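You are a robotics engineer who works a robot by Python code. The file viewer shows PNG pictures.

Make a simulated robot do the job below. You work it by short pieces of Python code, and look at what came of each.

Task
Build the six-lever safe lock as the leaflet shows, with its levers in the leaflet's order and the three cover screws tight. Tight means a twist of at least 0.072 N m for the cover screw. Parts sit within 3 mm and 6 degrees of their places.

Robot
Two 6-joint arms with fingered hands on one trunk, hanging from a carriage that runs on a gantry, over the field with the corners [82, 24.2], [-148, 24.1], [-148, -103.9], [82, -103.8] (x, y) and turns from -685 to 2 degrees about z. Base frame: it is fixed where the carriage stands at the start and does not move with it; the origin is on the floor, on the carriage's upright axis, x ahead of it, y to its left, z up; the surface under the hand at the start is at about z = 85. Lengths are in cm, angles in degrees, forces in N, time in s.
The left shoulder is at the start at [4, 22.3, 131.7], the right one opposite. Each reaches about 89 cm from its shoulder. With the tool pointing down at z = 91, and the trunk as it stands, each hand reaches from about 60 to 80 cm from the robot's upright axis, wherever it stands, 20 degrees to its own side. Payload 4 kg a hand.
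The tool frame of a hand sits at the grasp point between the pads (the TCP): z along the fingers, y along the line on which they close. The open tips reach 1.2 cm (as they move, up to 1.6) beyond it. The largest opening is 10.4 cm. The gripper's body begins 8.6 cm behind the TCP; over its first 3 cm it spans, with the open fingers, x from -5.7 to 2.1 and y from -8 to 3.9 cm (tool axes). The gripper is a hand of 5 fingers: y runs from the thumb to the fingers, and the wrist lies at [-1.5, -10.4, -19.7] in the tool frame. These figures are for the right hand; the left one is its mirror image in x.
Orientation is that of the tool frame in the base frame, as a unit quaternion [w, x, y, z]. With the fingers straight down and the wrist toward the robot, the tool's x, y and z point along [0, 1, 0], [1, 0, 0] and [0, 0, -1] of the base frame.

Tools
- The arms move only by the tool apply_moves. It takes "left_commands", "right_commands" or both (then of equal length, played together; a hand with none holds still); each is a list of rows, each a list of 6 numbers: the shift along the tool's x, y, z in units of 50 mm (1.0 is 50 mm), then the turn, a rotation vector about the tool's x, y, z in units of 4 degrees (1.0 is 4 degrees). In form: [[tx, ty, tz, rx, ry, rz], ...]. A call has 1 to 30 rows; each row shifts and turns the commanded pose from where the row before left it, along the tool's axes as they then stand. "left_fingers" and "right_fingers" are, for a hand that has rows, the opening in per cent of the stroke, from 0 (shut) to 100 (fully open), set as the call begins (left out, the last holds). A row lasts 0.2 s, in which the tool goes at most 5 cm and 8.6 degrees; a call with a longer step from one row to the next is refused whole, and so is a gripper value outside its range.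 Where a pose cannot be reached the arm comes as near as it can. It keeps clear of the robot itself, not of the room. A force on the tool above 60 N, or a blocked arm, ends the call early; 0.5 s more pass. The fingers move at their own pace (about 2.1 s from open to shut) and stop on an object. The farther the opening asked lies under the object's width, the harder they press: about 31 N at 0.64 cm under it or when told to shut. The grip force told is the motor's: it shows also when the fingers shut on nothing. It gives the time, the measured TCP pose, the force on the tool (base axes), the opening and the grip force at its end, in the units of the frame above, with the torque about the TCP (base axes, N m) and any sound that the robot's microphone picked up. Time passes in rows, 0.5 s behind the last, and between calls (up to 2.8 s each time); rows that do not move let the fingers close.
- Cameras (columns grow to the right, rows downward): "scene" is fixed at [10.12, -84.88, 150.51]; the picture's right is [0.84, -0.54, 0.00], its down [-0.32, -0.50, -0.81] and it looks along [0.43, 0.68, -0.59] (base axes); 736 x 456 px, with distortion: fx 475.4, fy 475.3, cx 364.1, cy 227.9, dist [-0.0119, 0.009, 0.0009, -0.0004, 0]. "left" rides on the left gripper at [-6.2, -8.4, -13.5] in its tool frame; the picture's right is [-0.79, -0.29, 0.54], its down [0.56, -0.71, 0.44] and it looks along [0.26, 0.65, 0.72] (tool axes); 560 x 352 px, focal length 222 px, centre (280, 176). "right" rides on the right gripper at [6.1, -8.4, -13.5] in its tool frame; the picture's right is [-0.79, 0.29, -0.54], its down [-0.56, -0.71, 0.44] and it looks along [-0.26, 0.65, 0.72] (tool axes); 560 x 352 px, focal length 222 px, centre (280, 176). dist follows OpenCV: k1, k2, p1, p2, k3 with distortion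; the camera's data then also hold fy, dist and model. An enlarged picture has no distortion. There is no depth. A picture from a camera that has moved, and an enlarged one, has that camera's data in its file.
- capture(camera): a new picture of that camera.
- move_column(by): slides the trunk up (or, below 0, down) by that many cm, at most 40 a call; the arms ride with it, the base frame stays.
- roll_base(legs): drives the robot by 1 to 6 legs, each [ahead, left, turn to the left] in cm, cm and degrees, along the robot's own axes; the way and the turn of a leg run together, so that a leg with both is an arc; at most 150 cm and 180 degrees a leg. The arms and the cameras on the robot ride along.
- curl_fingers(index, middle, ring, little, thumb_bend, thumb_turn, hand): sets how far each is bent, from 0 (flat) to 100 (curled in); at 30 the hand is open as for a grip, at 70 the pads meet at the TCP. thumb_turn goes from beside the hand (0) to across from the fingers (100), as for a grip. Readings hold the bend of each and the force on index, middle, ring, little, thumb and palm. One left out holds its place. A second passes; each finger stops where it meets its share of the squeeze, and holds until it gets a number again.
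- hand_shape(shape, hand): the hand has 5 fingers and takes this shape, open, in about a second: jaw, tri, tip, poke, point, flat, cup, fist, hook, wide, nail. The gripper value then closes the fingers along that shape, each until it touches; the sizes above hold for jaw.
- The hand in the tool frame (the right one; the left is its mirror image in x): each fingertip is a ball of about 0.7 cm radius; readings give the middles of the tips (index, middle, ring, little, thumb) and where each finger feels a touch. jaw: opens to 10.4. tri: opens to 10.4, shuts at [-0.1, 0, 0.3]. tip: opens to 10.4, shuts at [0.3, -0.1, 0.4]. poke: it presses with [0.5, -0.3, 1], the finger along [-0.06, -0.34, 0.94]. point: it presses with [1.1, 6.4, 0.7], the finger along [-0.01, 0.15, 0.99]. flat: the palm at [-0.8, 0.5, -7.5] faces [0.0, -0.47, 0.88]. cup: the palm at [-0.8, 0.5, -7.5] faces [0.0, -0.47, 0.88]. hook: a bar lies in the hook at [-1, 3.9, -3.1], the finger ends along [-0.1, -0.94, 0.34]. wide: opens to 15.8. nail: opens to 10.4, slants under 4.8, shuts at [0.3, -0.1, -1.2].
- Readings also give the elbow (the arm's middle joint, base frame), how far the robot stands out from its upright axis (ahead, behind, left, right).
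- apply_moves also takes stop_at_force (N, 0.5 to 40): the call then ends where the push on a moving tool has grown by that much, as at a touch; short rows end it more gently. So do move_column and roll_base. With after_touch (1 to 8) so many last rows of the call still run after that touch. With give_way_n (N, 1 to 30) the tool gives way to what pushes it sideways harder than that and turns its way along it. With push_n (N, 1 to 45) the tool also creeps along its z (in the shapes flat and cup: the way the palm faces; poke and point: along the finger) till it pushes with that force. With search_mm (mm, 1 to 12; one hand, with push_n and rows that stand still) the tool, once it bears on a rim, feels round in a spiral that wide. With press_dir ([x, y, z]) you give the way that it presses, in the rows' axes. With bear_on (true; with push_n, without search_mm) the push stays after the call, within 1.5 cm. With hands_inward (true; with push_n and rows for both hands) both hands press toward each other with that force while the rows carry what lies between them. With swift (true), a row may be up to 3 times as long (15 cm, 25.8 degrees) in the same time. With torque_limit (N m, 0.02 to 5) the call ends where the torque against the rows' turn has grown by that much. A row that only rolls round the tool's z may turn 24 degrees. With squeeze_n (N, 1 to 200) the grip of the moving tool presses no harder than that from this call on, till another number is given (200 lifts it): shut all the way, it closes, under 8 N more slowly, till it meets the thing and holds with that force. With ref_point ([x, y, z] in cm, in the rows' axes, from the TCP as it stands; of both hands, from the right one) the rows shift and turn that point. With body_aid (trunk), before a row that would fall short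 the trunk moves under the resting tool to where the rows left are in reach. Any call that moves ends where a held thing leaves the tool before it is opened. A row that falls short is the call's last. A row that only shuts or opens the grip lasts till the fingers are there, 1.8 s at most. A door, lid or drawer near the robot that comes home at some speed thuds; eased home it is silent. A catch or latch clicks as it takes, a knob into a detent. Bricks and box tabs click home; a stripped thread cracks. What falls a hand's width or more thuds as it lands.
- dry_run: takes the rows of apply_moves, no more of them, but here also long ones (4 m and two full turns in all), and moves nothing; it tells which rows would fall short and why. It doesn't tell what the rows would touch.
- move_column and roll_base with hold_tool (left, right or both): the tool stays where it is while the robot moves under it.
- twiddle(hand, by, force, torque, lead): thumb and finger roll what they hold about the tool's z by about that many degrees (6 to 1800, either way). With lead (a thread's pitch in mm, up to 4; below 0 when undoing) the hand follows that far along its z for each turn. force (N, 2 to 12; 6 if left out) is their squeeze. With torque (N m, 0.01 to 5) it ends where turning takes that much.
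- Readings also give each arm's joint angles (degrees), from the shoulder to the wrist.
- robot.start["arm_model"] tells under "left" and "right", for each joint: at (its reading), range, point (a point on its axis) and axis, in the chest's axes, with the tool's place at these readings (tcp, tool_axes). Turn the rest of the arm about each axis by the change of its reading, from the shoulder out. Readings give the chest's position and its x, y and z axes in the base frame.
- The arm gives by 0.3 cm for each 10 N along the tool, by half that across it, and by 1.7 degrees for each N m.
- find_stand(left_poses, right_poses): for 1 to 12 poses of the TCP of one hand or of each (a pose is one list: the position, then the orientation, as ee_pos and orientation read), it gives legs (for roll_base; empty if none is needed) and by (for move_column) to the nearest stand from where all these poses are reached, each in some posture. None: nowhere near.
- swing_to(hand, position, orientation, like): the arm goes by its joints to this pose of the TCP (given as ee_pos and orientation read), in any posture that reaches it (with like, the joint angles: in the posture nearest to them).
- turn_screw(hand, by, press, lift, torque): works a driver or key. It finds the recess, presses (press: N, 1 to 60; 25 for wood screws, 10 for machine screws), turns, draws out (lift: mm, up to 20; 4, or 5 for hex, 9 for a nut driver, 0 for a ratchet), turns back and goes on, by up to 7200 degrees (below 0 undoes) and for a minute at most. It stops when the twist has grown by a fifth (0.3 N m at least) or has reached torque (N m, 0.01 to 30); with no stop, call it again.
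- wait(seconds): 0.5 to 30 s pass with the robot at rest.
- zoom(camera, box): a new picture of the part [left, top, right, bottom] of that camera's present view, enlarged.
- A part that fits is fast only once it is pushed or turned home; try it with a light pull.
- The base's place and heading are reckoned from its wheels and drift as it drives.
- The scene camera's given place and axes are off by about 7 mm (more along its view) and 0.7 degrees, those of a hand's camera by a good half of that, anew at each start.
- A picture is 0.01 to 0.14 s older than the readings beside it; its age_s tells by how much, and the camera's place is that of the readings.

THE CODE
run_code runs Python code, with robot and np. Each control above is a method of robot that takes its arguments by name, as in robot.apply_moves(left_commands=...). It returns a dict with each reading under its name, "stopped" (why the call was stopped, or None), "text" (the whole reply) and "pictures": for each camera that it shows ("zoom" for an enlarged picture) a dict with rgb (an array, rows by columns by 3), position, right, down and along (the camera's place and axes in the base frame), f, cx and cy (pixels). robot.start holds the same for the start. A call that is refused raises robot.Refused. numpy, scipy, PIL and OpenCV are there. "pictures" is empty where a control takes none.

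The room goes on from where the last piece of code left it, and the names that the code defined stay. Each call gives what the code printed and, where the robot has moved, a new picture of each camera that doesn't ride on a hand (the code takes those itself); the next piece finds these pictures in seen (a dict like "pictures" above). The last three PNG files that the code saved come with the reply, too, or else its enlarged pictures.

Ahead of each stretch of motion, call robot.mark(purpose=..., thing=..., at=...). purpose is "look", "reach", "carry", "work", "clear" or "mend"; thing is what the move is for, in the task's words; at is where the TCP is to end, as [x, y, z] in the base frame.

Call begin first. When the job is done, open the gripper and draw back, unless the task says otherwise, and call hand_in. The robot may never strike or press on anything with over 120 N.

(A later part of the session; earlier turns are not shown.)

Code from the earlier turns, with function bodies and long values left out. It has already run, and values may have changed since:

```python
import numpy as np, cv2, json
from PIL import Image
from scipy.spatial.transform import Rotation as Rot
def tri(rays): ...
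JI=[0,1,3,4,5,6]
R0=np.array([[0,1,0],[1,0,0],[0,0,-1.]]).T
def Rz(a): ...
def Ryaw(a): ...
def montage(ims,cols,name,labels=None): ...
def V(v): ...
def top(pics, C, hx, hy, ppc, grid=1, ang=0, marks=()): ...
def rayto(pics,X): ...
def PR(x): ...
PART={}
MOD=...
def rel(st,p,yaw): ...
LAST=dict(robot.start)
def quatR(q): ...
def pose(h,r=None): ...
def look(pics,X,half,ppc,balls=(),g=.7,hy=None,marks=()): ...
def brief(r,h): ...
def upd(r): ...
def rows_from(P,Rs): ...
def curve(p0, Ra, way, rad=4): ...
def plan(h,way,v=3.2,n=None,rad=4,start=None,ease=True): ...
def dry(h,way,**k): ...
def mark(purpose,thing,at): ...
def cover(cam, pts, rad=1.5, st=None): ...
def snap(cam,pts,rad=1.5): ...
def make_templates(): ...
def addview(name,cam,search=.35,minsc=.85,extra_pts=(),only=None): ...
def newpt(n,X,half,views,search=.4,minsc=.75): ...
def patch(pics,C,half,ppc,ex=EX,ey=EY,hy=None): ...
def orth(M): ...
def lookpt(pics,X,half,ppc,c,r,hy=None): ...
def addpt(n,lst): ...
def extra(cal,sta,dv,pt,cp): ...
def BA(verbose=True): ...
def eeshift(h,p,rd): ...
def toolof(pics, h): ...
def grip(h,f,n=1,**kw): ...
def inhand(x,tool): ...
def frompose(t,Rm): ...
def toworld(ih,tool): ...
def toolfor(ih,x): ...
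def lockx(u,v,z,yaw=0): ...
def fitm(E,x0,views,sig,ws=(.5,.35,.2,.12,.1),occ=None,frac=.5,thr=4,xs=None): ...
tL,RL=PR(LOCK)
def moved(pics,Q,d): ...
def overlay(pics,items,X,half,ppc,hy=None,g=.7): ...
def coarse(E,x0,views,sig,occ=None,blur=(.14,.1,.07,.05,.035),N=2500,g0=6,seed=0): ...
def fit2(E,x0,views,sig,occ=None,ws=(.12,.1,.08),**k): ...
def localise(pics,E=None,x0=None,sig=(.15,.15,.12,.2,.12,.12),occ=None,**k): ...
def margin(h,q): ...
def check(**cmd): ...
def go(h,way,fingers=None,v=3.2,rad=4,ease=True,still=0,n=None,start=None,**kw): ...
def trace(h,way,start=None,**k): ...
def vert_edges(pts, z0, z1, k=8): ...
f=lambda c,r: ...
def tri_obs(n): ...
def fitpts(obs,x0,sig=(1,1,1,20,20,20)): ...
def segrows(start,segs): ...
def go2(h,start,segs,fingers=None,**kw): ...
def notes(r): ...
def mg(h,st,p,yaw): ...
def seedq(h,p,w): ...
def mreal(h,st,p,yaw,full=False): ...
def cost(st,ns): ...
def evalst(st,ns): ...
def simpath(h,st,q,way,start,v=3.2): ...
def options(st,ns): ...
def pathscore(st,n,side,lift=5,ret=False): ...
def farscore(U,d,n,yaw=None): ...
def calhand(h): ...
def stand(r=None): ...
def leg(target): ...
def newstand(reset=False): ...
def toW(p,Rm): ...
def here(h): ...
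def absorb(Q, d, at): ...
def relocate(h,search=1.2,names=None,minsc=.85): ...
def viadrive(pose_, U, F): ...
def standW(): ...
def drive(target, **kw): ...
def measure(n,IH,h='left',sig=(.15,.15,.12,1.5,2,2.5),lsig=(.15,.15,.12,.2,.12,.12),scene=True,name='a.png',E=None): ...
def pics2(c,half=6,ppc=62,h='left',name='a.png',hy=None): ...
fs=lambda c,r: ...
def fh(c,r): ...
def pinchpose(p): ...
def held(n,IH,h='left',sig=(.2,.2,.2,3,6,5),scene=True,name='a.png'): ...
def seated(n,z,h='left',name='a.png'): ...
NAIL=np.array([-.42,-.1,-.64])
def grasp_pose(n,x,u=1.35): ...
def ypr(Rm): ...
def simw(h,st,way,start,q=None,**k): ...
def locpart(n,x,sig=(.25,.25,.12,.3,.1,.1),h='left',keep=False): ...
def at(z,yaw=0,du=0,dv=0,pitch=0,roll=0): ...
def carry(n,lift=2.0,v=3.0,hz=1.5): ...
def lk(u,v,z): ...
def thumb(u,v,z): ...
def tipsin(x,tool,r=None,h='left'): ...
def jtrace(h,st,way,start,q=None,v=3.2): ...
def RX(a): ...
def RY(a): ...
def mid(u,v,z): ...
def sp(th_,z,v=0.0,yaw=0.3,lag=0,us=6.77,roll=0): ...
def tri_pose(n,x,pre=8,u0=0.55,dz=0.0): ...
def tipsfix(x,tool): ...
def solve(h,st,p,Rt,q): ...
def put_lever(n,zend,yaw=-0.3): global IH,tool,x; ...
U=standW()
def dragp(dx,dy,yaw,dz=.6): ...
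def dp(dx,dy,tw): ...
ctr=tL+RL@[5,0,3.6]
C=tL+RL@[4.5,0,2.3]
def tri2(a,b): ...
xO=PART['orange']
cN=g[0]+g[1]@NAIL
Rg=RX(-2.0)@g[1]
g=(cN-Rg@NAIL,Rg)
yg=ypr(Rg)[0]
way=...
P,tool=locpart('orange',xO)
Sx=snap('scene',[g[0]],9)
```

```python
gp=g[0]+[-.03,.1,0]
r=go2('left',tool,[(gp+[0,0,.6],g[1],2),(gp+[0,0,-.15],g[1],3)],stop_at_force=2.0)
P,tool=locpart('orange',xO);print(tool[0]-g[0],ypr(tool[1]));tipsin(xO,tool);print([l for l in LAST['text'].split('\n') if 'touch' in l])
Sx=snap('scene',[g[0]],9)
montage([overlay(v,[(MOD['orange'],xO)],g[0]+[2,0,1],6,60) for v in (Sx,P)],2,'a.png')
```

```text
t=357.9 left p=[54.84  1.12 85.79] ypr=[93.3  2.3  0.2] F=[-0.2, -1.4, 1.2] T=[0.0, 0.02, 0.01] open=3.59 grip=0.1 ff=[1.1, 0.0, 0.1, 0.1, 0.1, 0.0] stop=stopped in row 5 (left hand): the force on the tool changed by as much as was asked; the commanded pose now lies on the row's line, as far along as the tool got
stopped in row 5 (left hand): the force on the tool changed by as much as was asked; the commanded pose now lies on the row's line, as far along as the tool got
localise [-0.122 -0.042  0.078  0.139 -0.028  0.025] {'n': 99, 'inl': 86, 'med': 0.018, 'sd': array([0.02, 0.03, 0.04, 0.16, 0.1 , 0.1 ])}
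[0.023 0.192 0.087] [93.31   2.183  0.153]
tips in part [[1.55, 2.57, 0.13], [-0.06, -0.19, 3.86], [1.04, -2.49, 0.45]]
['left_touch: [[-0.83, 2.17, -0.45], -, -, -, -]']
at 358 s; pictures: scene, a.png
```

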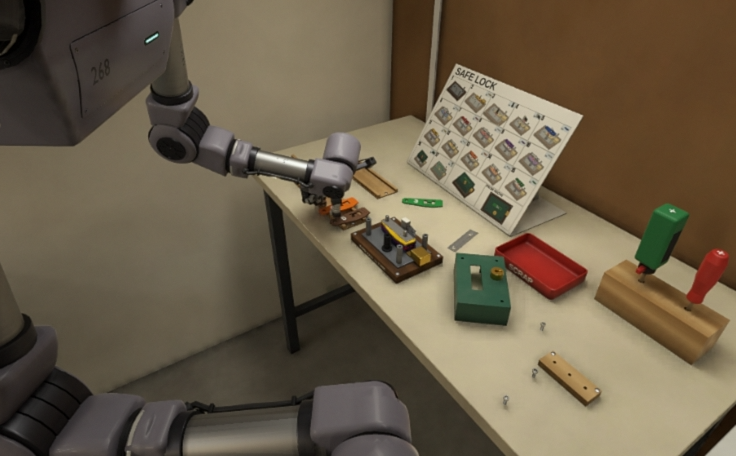

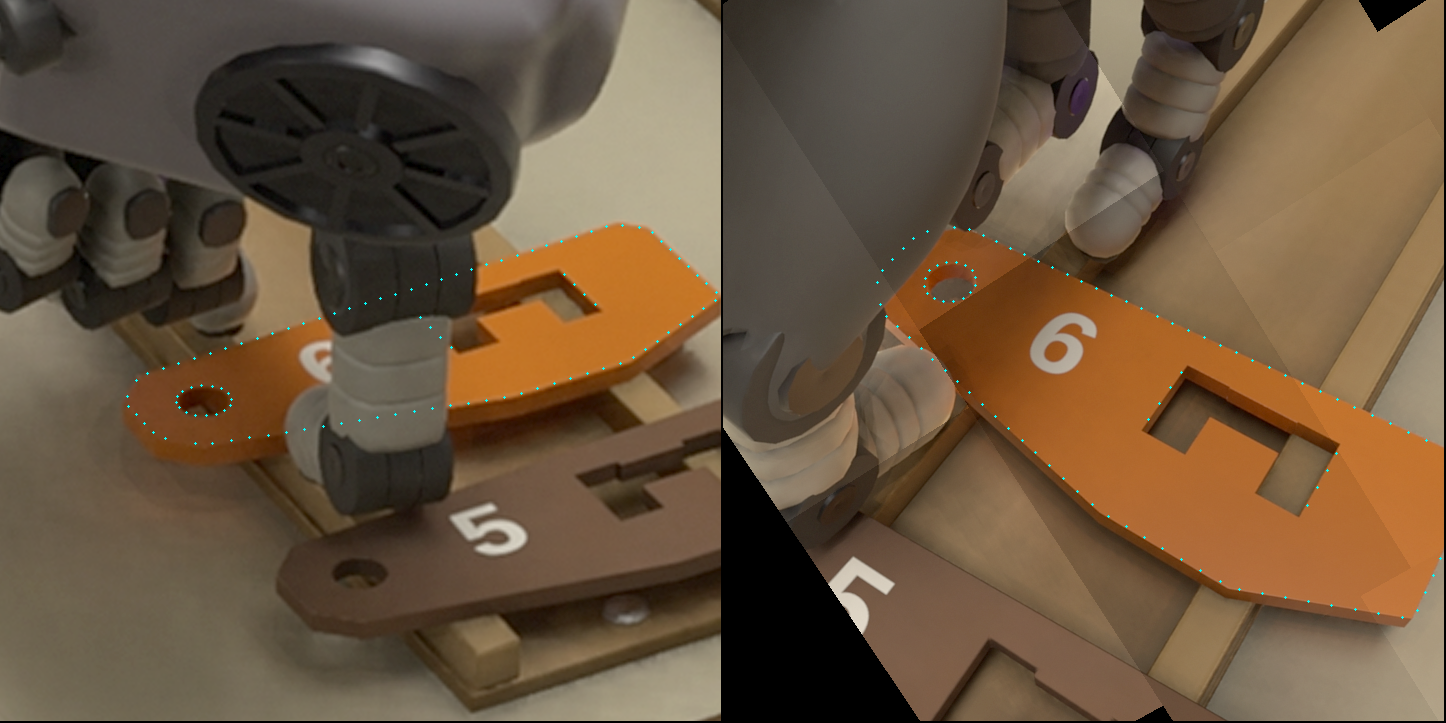

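```python
mark('work','orange lever',tool[0])
r=grip('left',0,n=3,squeeze_n=6,push_n=3)
tool=here('left');x,IH,tool=held('orange',inhand(xO,tool),sig=(.2,.2,.2,3,4,5));tipsin(x,tool);print([l for l in LAST['text'].split('\n') if 'touch' in l])
```

```text
t=360.0 left p=[54.88  0.99 85.69] ypr=[93.3  2.3  0.1] F=[-1.2, 0.2, 3.2] T=[-0.02, -0.01, 0.02] open=2.4 grip=5.6 ff=[5.4, 0.0, 0.0, 0.0, 5.5, 0.1] stop=None
tips [[-0.75, 1.63, -1.2], [0.97, -0.31, -5.82], [2.71, -0.47, -6.54], [4.31, -0.72, -7.05], [0.06, -2.08, -1.33]]
world [54.03  0.97 86.64  0.66 -0.21  1.18] {'n': 183, 'inl': 141, 'med': 0.02, 'sd': array([0.01, 0.02, 0.02, 0.25, 0.22, 0.28])}
in hand [ 0.79  -0.069 -0.883] [] [-92.8  -0.2   3.4]
tips in part [[1.46, 1.79, 0.21], [-0.15, 0.04, 4.94], [0.83, -1.94, 0.56]]
['left_touch: [[-0.89, 1.21, -0.79], -, -, -, [-0.57, -1.7, -0.65]]']
at 360 s; pictures: scene, a.png
```

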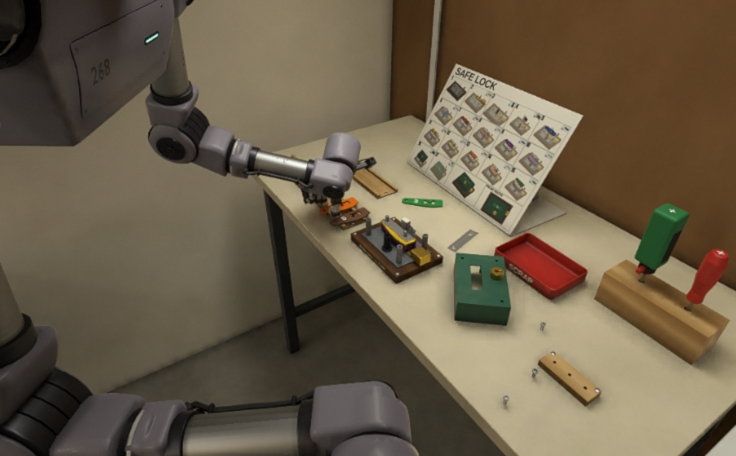

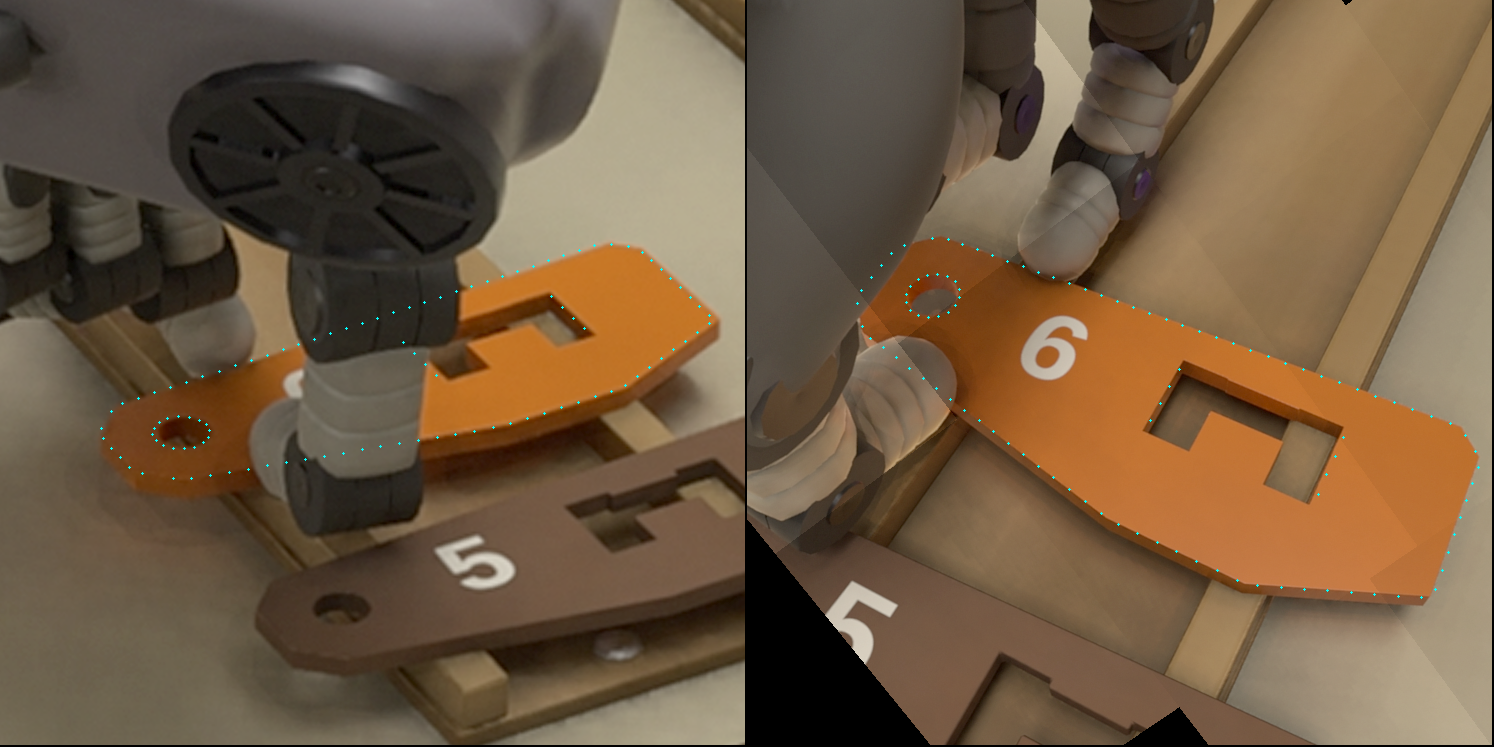

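```python
tool=here('left')
xa=x.copy();xa[2]+=.9;xa[4]=-4;xb=x.copy();xb[2]+=2.6;xb[4]=-7;xb[5]=x[5]+1
A_=toolfor(IH,xa);B_=toolfor(IH,xb);print(solve('left',standW(),B_[0],B_[1],np.array(LAST['left_joint angles'])[JI]))
mark('carry','orange lever',B_[0])
r=go2('left',tool,[A_+(3,),B_+(3,)],squeeze_n=8.5)
x0=toworld(IH,here('left'));x0[4]+=7;tool=here('left')
x,IH,tool=held('orange',inhand(x0,tool),sig=(.2,.2,.25,3,7,5));tipsin(x,tool);print([l for l in LAST['text'].split('\n') if 'touch' in l])
```

```text
(array([-20.812,  14.099, 100.77 , -17.12 , -99.036, 133.403]), np.float64(15.963834624689525))
t=361.7 left p=[54.9   1.09 88.36] ypr=[93.1  1.3 -6.6] F=[-0.2, -0.8, -0.2] T=[0.02, 0.02, 0.02] open=2.19 grip=8.1 ff=[8.1, 0.1, 0.0, 0.0, 7.6, 0.0] stop=None
world [54.06  0.96 89.28 -2.06 -1.68 -0.89] {'n': 171, 'inl': 147, 'med': 0.016, 'sd': array([0.01, 0.02, 0.02, 0.25, 0.21, 0.22])}
in hand [ 0.654 -0.104 -1.019] [] [-95.4   5.   -0.2]
tips in part [[1.16, 1.81, 0.26], [-0.77, -0.18, 4.79], [0.75, -1.91, 0.37]]
['left_touch: [[-0.96, 1.19, -0.52], -, -, -, [-0.45, -1.69, -0.5]]']
at 362 s; pictures: scene, a.png
```

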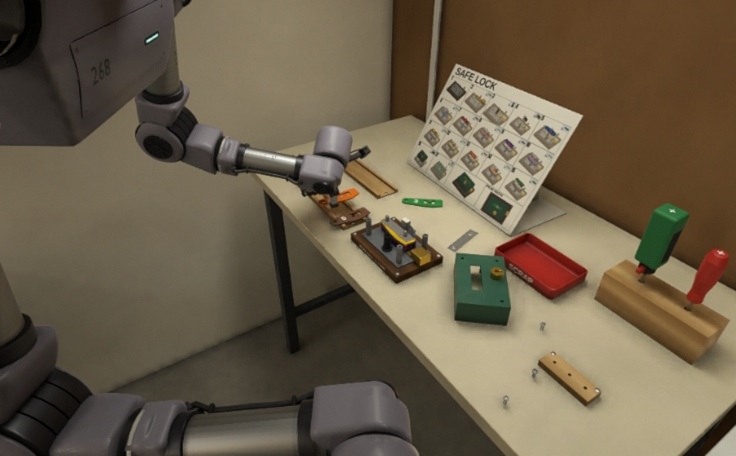

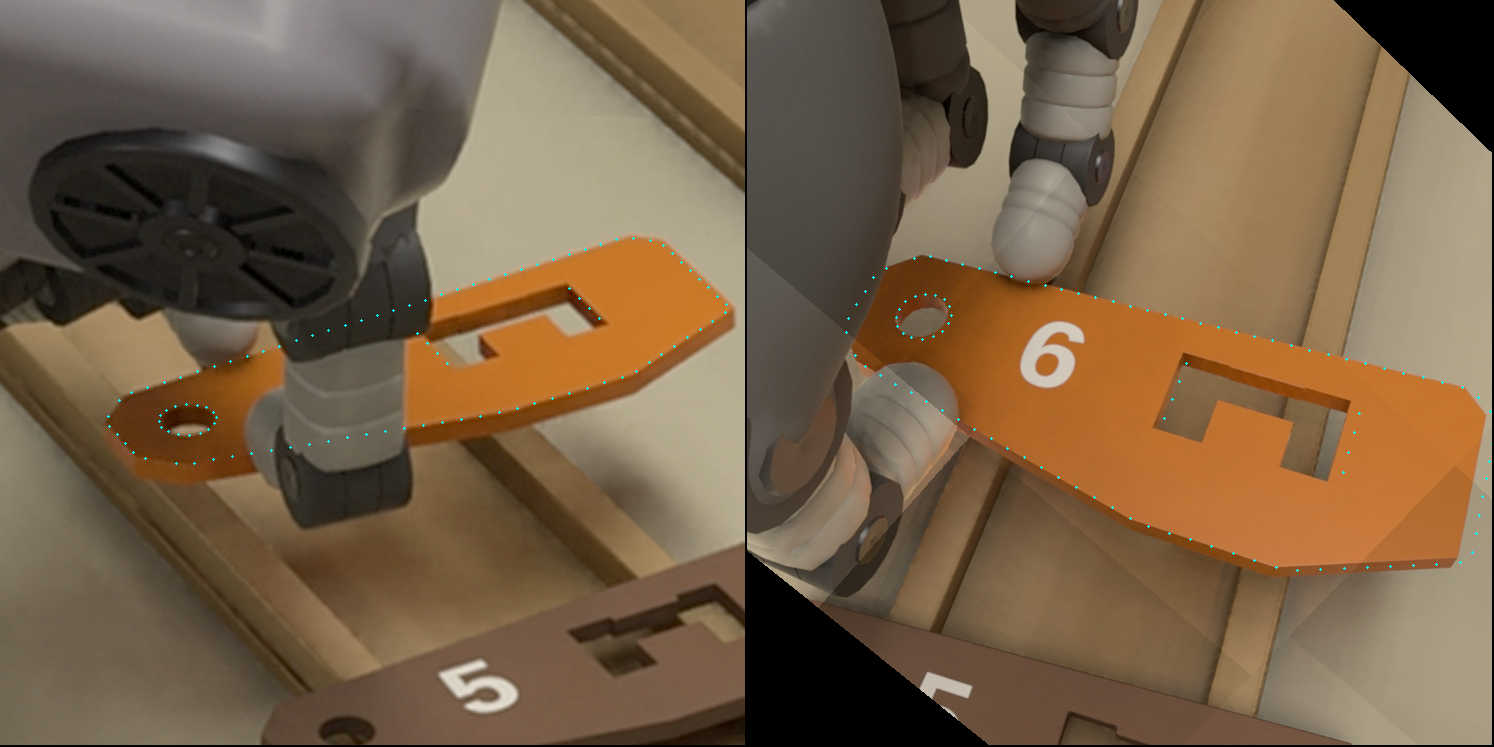

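```python
mark('carry','orange lever',at(3.85)[0])
r=carry('orange',hz=1.3)
x,tool,P,Sx=measure('orange',IH,sig=(.25,.25,.25,2,5,4));IH=inhand(x,tool);print(IH[0],Rot.from_matrix(R0@IH[1]).as_euler('ZYX',degrees=True).round(1))
```

```text
path (array([-18.,   7., 108., -17., -61.,  50.]), np.float64(14.1), 61, 8)
t=365.1 left p=[ 61.68 -15.73  92.48] ypr=[ 5.4  0.4 -5.2] F=[-0.5, 0.1, -0.7] T=[-0.01, -0.06, 0.02] open=2.11 grip=8.8 ff=[7.9, 0.0, 0.1, 0.0, 7.6, 0.0] stop=None

localise [-0.025  0.151  0.004  0.001  0.035  0.019] {'n': 234, 'inl': 192, 'med': 0.015, 'sd': array([0.01, 0.01, 0.02, 0.07, 0.1 , 0.1 ])}
hole [-0.    0.11  5.83] stump hole [6.76 0.42 5.75] ypr [2.6 0.7 2.2] {'n': 197, 'inl': 179, 'med': 0.011, 'sd': array([0.02, 0.01, 0.02, 0.18, 0.16, 0.29])}
[ 0.735 -0.063 -0.816] [-93.2   6.    2.2]
at 365 s; pictures: scene, a.png
```

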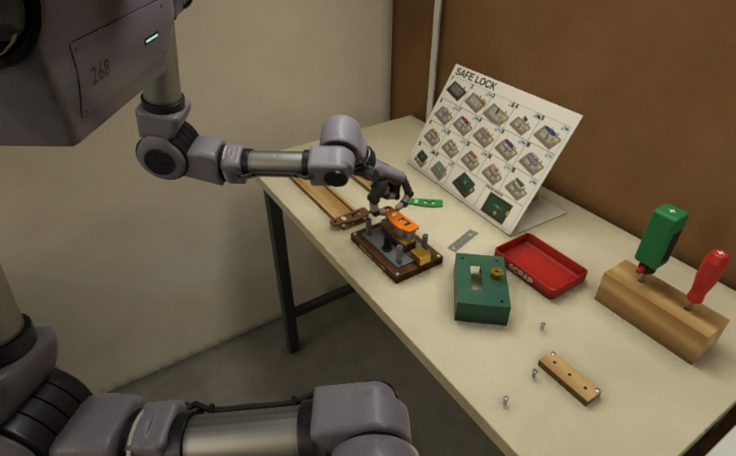

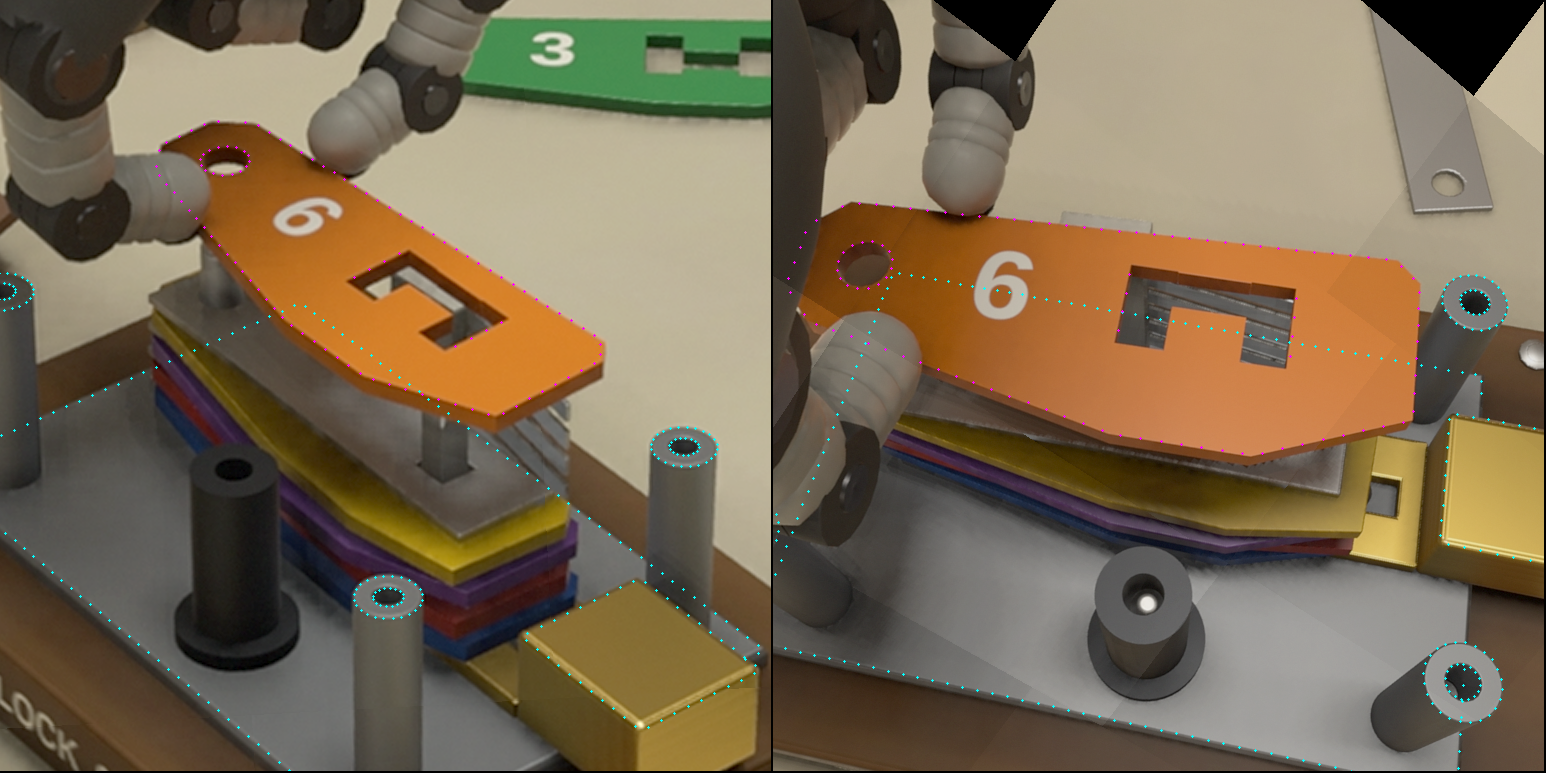

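```python
ok=put_lever('orange',3.75);print(ok)
```

```text
t=366.4 left p=[ 61.47 -15.87  91.21] ypr=[ 2.4  2.  -0.8] F=[0.3, 0.2, -0.8] T=[0.02, -0.02, 0.0] open=2.11 grip=8.1 ff=[7.9, 0.1, 0.0, 0.0, 7.6, 0.0] stop=None
localise [-0.02   0.071 -0.195 -0.009  0.018  0.033] {'n': 224, 'inl': 192, 'med': 0.012, 'sd': array([0.01, 0.01, 0.02, 0.07, 0.1 , 0.1 ])}
hole [0.02 0.01 4.68] stump hole [ 6.76 -0.04  4.07] ypr [-0.4  5.1  0.7] {'n': 198, 'inl': 182, 'med': 0.013, 'sd': array([0.02, 0.01, 0.02, 0.18, 0.19, 0.34])}
[ 0.73  -0.057 -0.811] [-93.1   6.1   2.6]
t=367.6 left p=[ 61.43 -15.83  90.26] ypr=[ 2.2  3.1 -5.5] F=[0.5, 0.2, 0.2] T=[0.02, -0.03, -0.01] open=2.11 grip=8.8 ff=[7.7, 0.0, 0.1, 0.0, 7.8, 0.0] stop=None
localise [ 0.018  0.051 -0.104 -0.013  0.04   0.048] {'n': 255, 'inl': 226, 'med': 0.012, 'sd': array([0.01, 0.01, 0.02, 0.07, 0.09, 0.09])}
hole [ 0.04 -0.09  3.73] stump hole [ 6.79 -0.1   3.35] ypr [-0.1  3.3  0.8] {'n': 195, 'inl': 178, 'med': 0.012, 'sd': array([0.02, 0.01, 0.02, 0.18, 0.19, 0.33])}
True
at 368 s; pictures: scene, b.png, a.png
```

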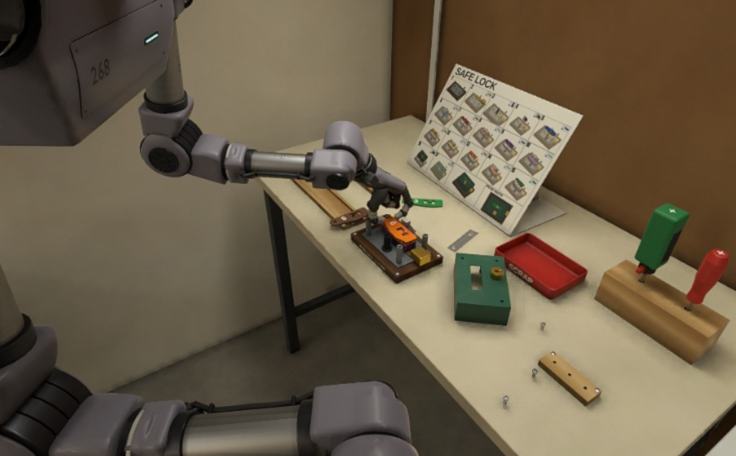

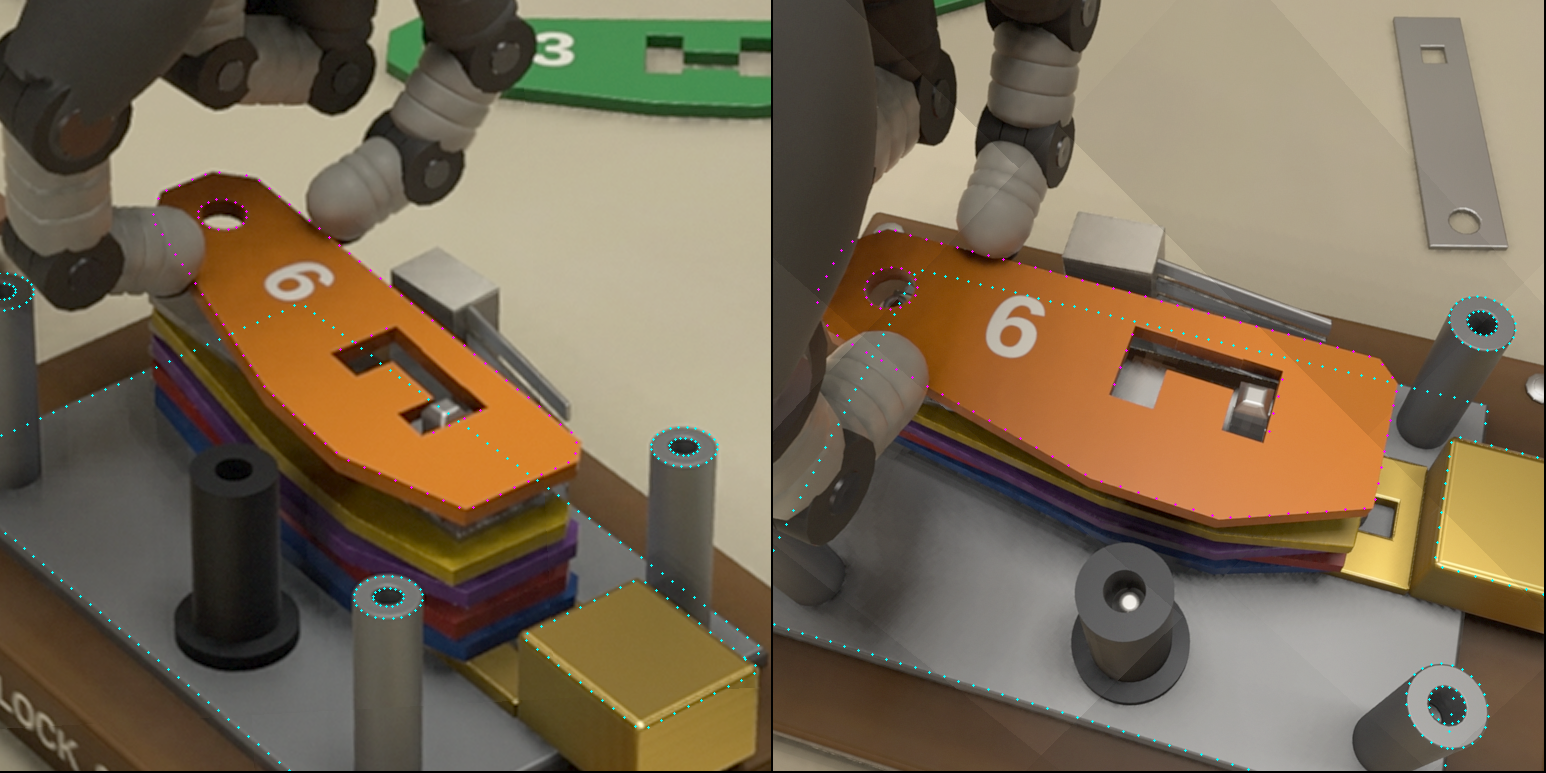

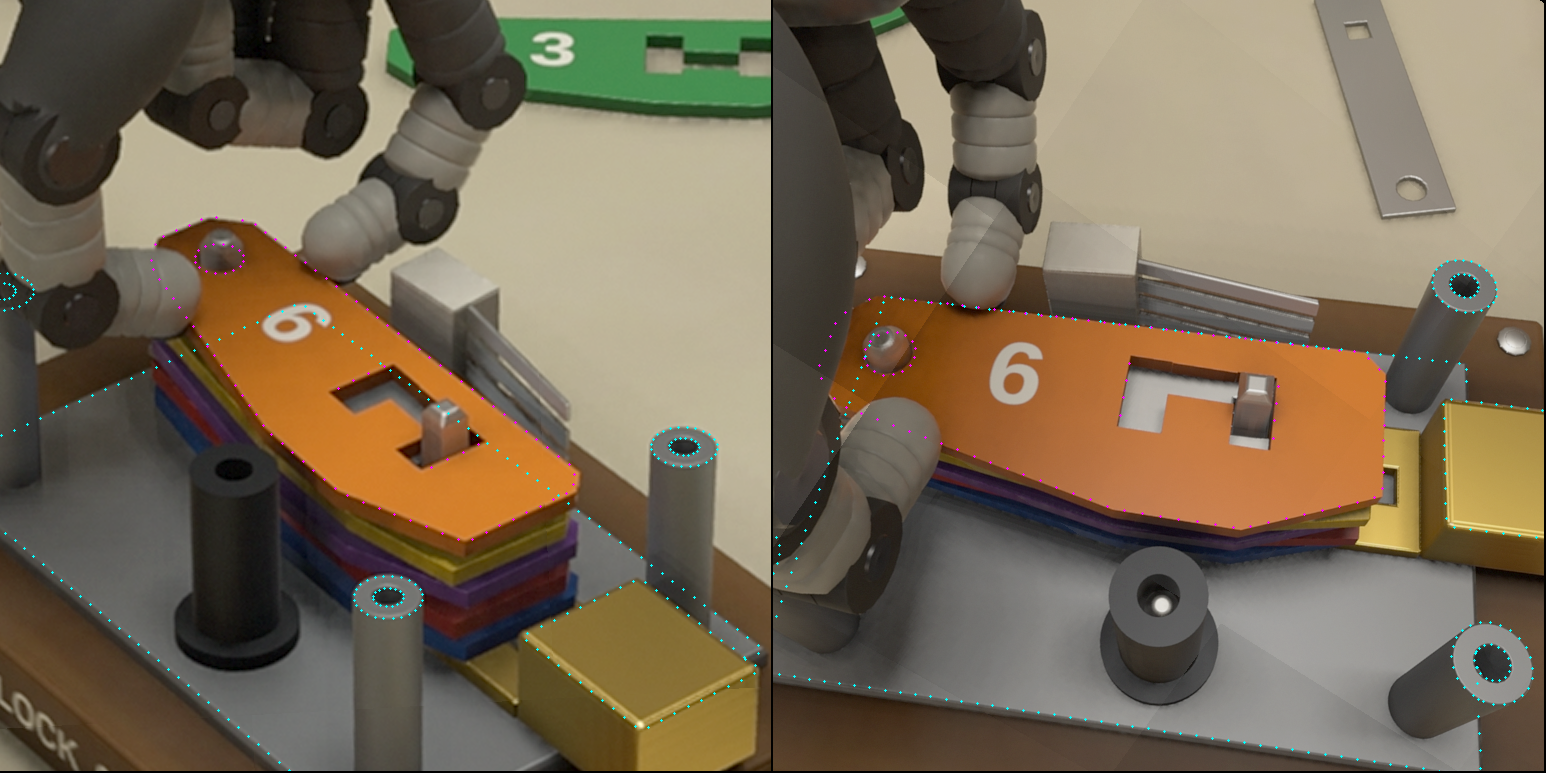

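```python
mark('clear','orange lever',tool[0])
r=grip('left',32)
x,tool=seated('orange',3.27)
xE=PART['E'];g=grasp_pose('E',xE,4.0);print(g[0],ypr(g[1]))
Sx=snap('scene',[np.array([76,-26,85.2])],12)
Image.fromarray(top(Sx,np.array([75,-26,85.2]),13,11,35,grid=2)).save('b.png')
q0=np.array(LAST['left_joint angles'])[JI]
res=[]
for dx in np.arange(0,13,2.):
  for dy in np.arange(-22,1,2.):
    for dh in (0,):
        st=U+[dx,dy,dh,0]
        q,m0=solve('left',st,g[0],g[1],np.array([-10,10,60,0,-70,140.]));q1,m1=solve('left',st,g[0]+[0,0,8],Rz(-20)@g[1],q)
        if min(m0,m1)>6:res.append((round(min(m0,m1),1),dx,dy,dh,q.round(),q1.round()))
res.sort(key=lambda a:np.hypot(a[1],a[2]))
for a in res[:14]:print(a)
```

```text
t=369.0 left p=[ 61.48 -15.85  90.31] ypr=[ 2.2  3.2 -5.5] F=[-0.4, 0.5, -0.5] T=[0.01, -0.03, -0.02] open=3.37 grip=0.1 ff=[0.0, 0.0, 0.0, 0.0, 0.0, 0.0] stop=None
tips [[-0.81, 2.41, -1.2], [1.02, -0.37, -4.79], [2.58, -0.74, -5.65], [4.2, -0.98, -6.24], [-0.16, -2.55, -1.25]]
localise [ 0.019  0.061 -0.125  0.014  0.019 -0.023] {'n': 263, 'inl': 222, 'med': 0.013, 'sd': array([0.01, 0.01, 0.02, 0.07, 0.09, 0.09])}
want z 3.27 hole [ 0.03 -0.02  3.3 ] stump hole [ 6.8  -0.11  3.24] ypr [-0.7  0.5  1.7] {'n': 201, 'inl': 175, 'med': 0.015, 'sd': array([0.02, 0.01, 0.02, 0.18, 0.18, 0.34])}
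[ 75.544 -25.217  84.393] [114.407  -0.007  -0.006]
(np.float64(7.2), np.float64(8.0), np.float64(-4.0), 0, array([ 38.,  -0.,  22., -18., -93., 154.]), array([  23.,   -2.,   61.,  -31., -108.,  127.]))
(np.float64(8.1), np.float64(6.0), np.float64(-8.0), 0, array([ 38.,   4.,  22., -17., -91., 150.]), array([  22.,    3.,   62.,  -27., -107.,  125.]))
(np.float64(6.7), np.float64(8.0), np.float64(-6.0), 0, array([ 34.,   1.,  30., -17., -96., 151.]), array([  21.,   -0.,   64.,  -30., -108.,  126.]))
(np.float64(6.2), np.float64(10.0), np.float64(0.0), 0, array([ 40.,  -4.,  18., -19., -92., 158.]), array([  24.,   -7.,   59.,  -34., -108.,  130.]))
(np.float64(6.1), np.float64(10.0), np.float64(-2.0), 0, array([ 35.,  -3.,  28., -19., -96., 155.]), array([  22.,   -5.,   63.,  -33., -109.,  128.]))
(np.float64(6.3), np.float64(8.0), np.float64(-8.0), 0, array([ 31.,   3.,  35., -17., -97., 150.]), array([  19.,    1.,   67.,  -28., -109.,  125.]))
(np.float64(7.8), np.float64(6.0), np.float64(-10.0), 0, array([ 34.,   5.,  28., -16., -94., 148.]), array([  20.,    5.,   65.,  -26., -107.,  124.]))
(np.float64(9.6), np.float64(4.0), np.float64(-12.0), 0, array([ 40.,   8.,  15., -16., -87., 148.]), array([  22.,    8.,   62.,  -23., -105.,  123.]))
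(np.float64(6.1), np.float64(8.0), np.float64(-10.0), 0, array([ 28.,   5.,  39., -16., -99., 148.]), array([  17.,    3.,   70.,  -27., -109.,  124.]))
(np.float64(7.6), np.float64(6.0), np.float64(-12.0), 0, array([ 31.,   7.,  33., -15., -95., 147.]), array([  18.,    7.,   67.,  -24., -107.,  123.]))
(np.float64(9.5), np.float64(4.0), np.float64(-14.0), 0, array([ 36.,   9.,  23., -14., -90., 146.]), array([  20.,   10.,   64.,  -22., -105.,  122.]))
(np.float64(7.5), np.float64(6.0), np.float64(-14.0), 0, array([ 28.,   9.,  37., -14., -96., 145.]), array([  16.,    9.,   70.,  -22., -108.,  122.]))
(np.float64(9.5), np.float64(4.0), np.float64(-16.0), 0, array([ 33.,  11.,  28., -13., -91., 144.]), array([  18.,   12.,   66.,  -20., -106.,  122.]))
(np.float64(7.5), np.float64(6.0), np.float64(-16.0), 0, array([ 26.,  11.,  40., -12., -97., 144.]), array([  15.,   11.,   72.,  -20., -108.,  122.]))
at 369 s; pictures: scene, a.png, b.png
```

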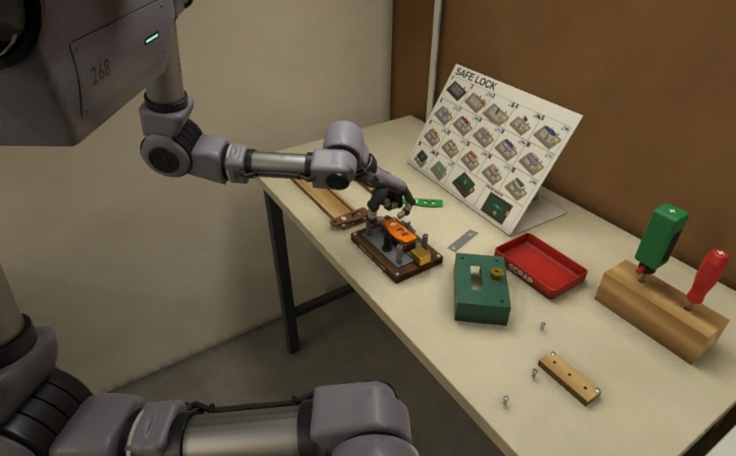

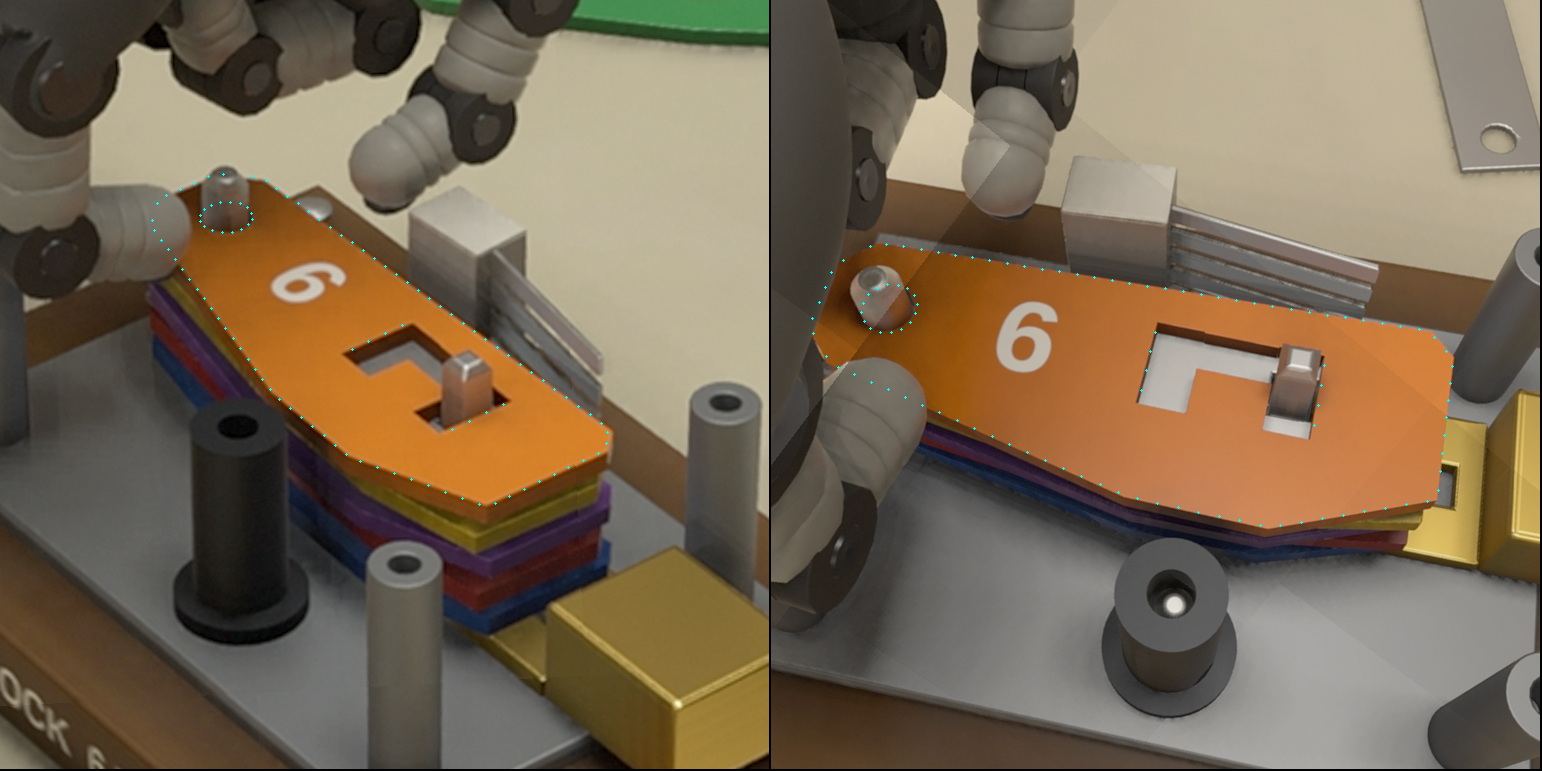

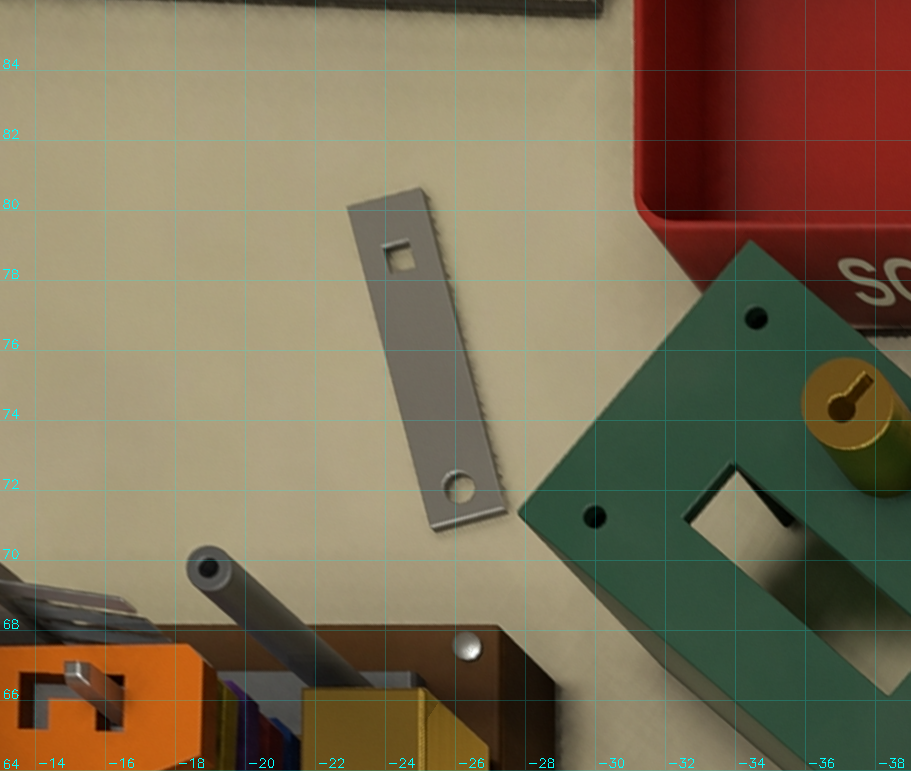

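```python
F=U+[5.5,-13,0,0]
tool=here('left');up=(tool[0]+[0,0,3.3],Ryaw(6))
q1,m,s6,dj=simpath('left',U,q0,[up],tool);print(q1,m)
st=(up[0]+np.r_[(F-U)[:2],0],up[1]);yg=ypr(g[1])[0]
way=[(np.array([72.5,-26.5,91.8]),Ryaw(62),62),(g[0]+[0,0,3.6],Ryaw(yg-3),yg-3),(g[0]+[0,0,1.6],g[1],yg)]
jtrace('left',F,way+[g[:2]+(yg,)],st,q=q1)
IHs=inhand(xE,g[:2]);hv=toolfor(IHs,lockx(0,0,6.6));hF=viadrive(hv,U,F);print(hF[0],ypr(hF[1]))
qg,_=solve('left',F,g[0],g[1],np.array([30,10,30,-15,-90,145.]))
jtrace('left',F,[(g[0]+[0,0,3.2],Rz(-6)@g[1],yg-6),(np.array([72.5,-27.5,92.]),Ryaw(62),62),hF+(10,)],g[:2],q=qg)
```

```text
[-15.573   4.365 108.747 -22.008 -66.346  47.148] 14.364623964672008
[ 67.7 -28.5  93.4] [14.  0.  0.] [-13.   4. 106. -26. -69.  54.] 0.0 14
[ 68.5 -28.2  93.1] [21.  0.  0.] [-11.   3. 103. -29. -72.  61.] 0.0 13
[ 69.2 -27.9  92.9] [29.  0.  0.] [ -8.   3. 100. -31. -76.  68.] 0.0 13
[ 70.  -27.6  92.6] [36.  0.  0.] [ -6.   3.  97. -33. -80.  74.] 0.0 13
[ 70.7 -27.3  92.4] [44.  0.  0.] [ -3.   3.  93. -33. -84.  81.] 0.0 13
[ 71.5 -26.9  92.1] [51.  0.  0.] [  0.   3.  89. -34. -87.  87.] 0.0 13
[ 72.2 -26.6  91.9] [59.  0.  0.] [  3.   4.  85. -33. -91.  94.] 0.0 14
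[ 72.8 -26.4  91.4] [67.  0.  0.] [  6.   4.  81. -32. -94. 100.] 0.0 14
[ 73.2 -26.2  90.9] [74.  0.  0.] [  9.   5.  76. -31. -97. 107.] 0.0 15
[ 73.7 -26.   90.3] [82.  0.  0.] [  12.    5.   72.  -28. -100.  114.] 0.0 15
[ 74.2 -25.8  89.7] [89.  0.  0.] [  15.    6.   66.  -26. -102.  121.] 0.0 13
[ 74.6 -25.6  89.1] [97.  0.  0.] [  19.    7.   61.  -22. -103.  128.] 0.0 12
[ 75.1 -25.4  88.5] [104.  -0.  -0.] [  22.    8.   55.  -19. -104.  135.] 0.0 11
[ 75.5 -25.2  87.4] [112.  -0.  -0.] [  26.    8.   46.  -15. -102.  142.] 0.0 13
[ 75.5 -25.2  84.4] [114.  -0.  -0.] [ 31.   8.  32. -14. -94. 146.] 0.0 21
[ 67.005 -31.647  93.155] [9.644 0.    0.   ]
[ 75.5 -25.3  87.2] [108.  -0.  -0.] [  25.    8.   48.  -17. -101.  139.] 0.0 14
[ 75.  -25.6  88.3] [100.  -0.  -0.] [  21.    7.   56.  -21. -102.  131.] 0.0 13
[ 74.5 -26.   89.1] [93. -0. -0.] [  18.    6.   62.  -24. -102.  125.] 0.0 13
[ 74.  -26.3  89.8] [85. -0. -0.] [  14.    5.   68.  -28. -100.  118.] 0.0 15
[ 73.5 -26.7  90.5] [78. -0. -0.] [ 11.   4.  73. -30. -98. 111.] 0.0 15
[ 73.  -27.1  91.2] [70. -0. -0.] [  8.   4.  78. -32. -96. 104.] 0.0 14
[ 72.5 -27.5  91.8] [63. -0. -0.] [  6.   3.  83. -34. -93.  97.] 0.0 13
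[ 71.8 -28.   92.1] [55. -0. -0.] [  3.   2.  86. -35. -89.  90.] 0.0 12
[ 71.  -28.6  92.3] [48.  0.  0.] [ -0.   1.  90. -36. -85.  84.] 0.0 11
[ 70.2 -29.2  92.5] [40.  0.  0.] [ -3.   0.  93. -36. -82.  78.] 0.0 10
[ 69.4 -29.8  92.7] [33.  0.  0.] [ -5.  -0.  96. -35. -78.  71.] 0.0 10
[ 68.6 -30.4  92.8] [25.  0.  0.] [ -8.  -1.  99. -34. -74.  64.] 0.0 9
[ 67.8 -31.   93. ] [18.  0.  0.] [-10.  -1. 102. -32. -70.  57.] 0.0 9
[ 67.  -31.6  93.2] [10.  0.  0.] [-12.  -1. 105. -29. -67.  49.] 0.0 9
at 369 s; pictures: none, as the robot has not moved
```

```python
mark('clear','orange lever',up[0]);r=go('left',[up],start=tool,v=1.7)
mark('reach','spacer',g[0]);r=drive(F[:3])
tool=here('left');print(simw('left',standW(),way,tool))
r=go('left',way,start=tool,fingers=29,v=3.2,rad=3)
P,tool=locpart('E',xE,sig=(.4,.4,.12,.5,.1,.1),keep=True);print(tool[0]-g[0],ypr(tool[1]),standW())
tipsin(xE,tool)
Sx=snap('scene',[g[0]],9)
montage([overlay(v,[(MOD['E'],xE)],g[0]+[0,0,1],8,45) for v in (Sx,P)],2,'a.png')
```

```text
t=370.5 left p=[ 61.5  -15.75  93.65] ypr=[6.1 0.2 0.3] F=[0.0, 0.5, -0.5] T=[-0.01, -0.01, 0.03] open=3.37 grip=0.0 ff=[0.0, 0.1, 0.0, 0.0, 0.1, 0.1] stop=None

drive [ 15.758 -36.759 -34.847 145.64 ] None []
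(array([  29.,    8.,   40.,  -14., -100.,  145.]), np.float64(11.1), 70, 12)
t=376.2 left p=[ 75.56 -25.35  86.02] ypr=[114.3  -0.1  -0.2] F=[-0.4, 0.8, -0.1] T=[-0.01, 0.0, 0.02] open=3.1 grip=0.2 ff=[0.0, 0.1, 0.0, 0.0, 0.0, 0.0] stop=None

localise [-0.209  0.007  0.045  0.001 -0.002  0.004] {'n': 67, 'inl': 65, 'med': 0.005, 'sd': array([0.04, 0.05, 0.08, 0.22, 0.1 , 0.1 ])}
[ 0.051 -0.088  1.555] [114.45   -0.117  -0.223] [ 15.988 -36.815 -34.848 145.64 ]
tips in part [[4.01, 2.08, 1.85], [2.63, -0.7, 5.38], [4.01, -2.29, 1.99]]
at 376 s; pictures: scene, a.png
```

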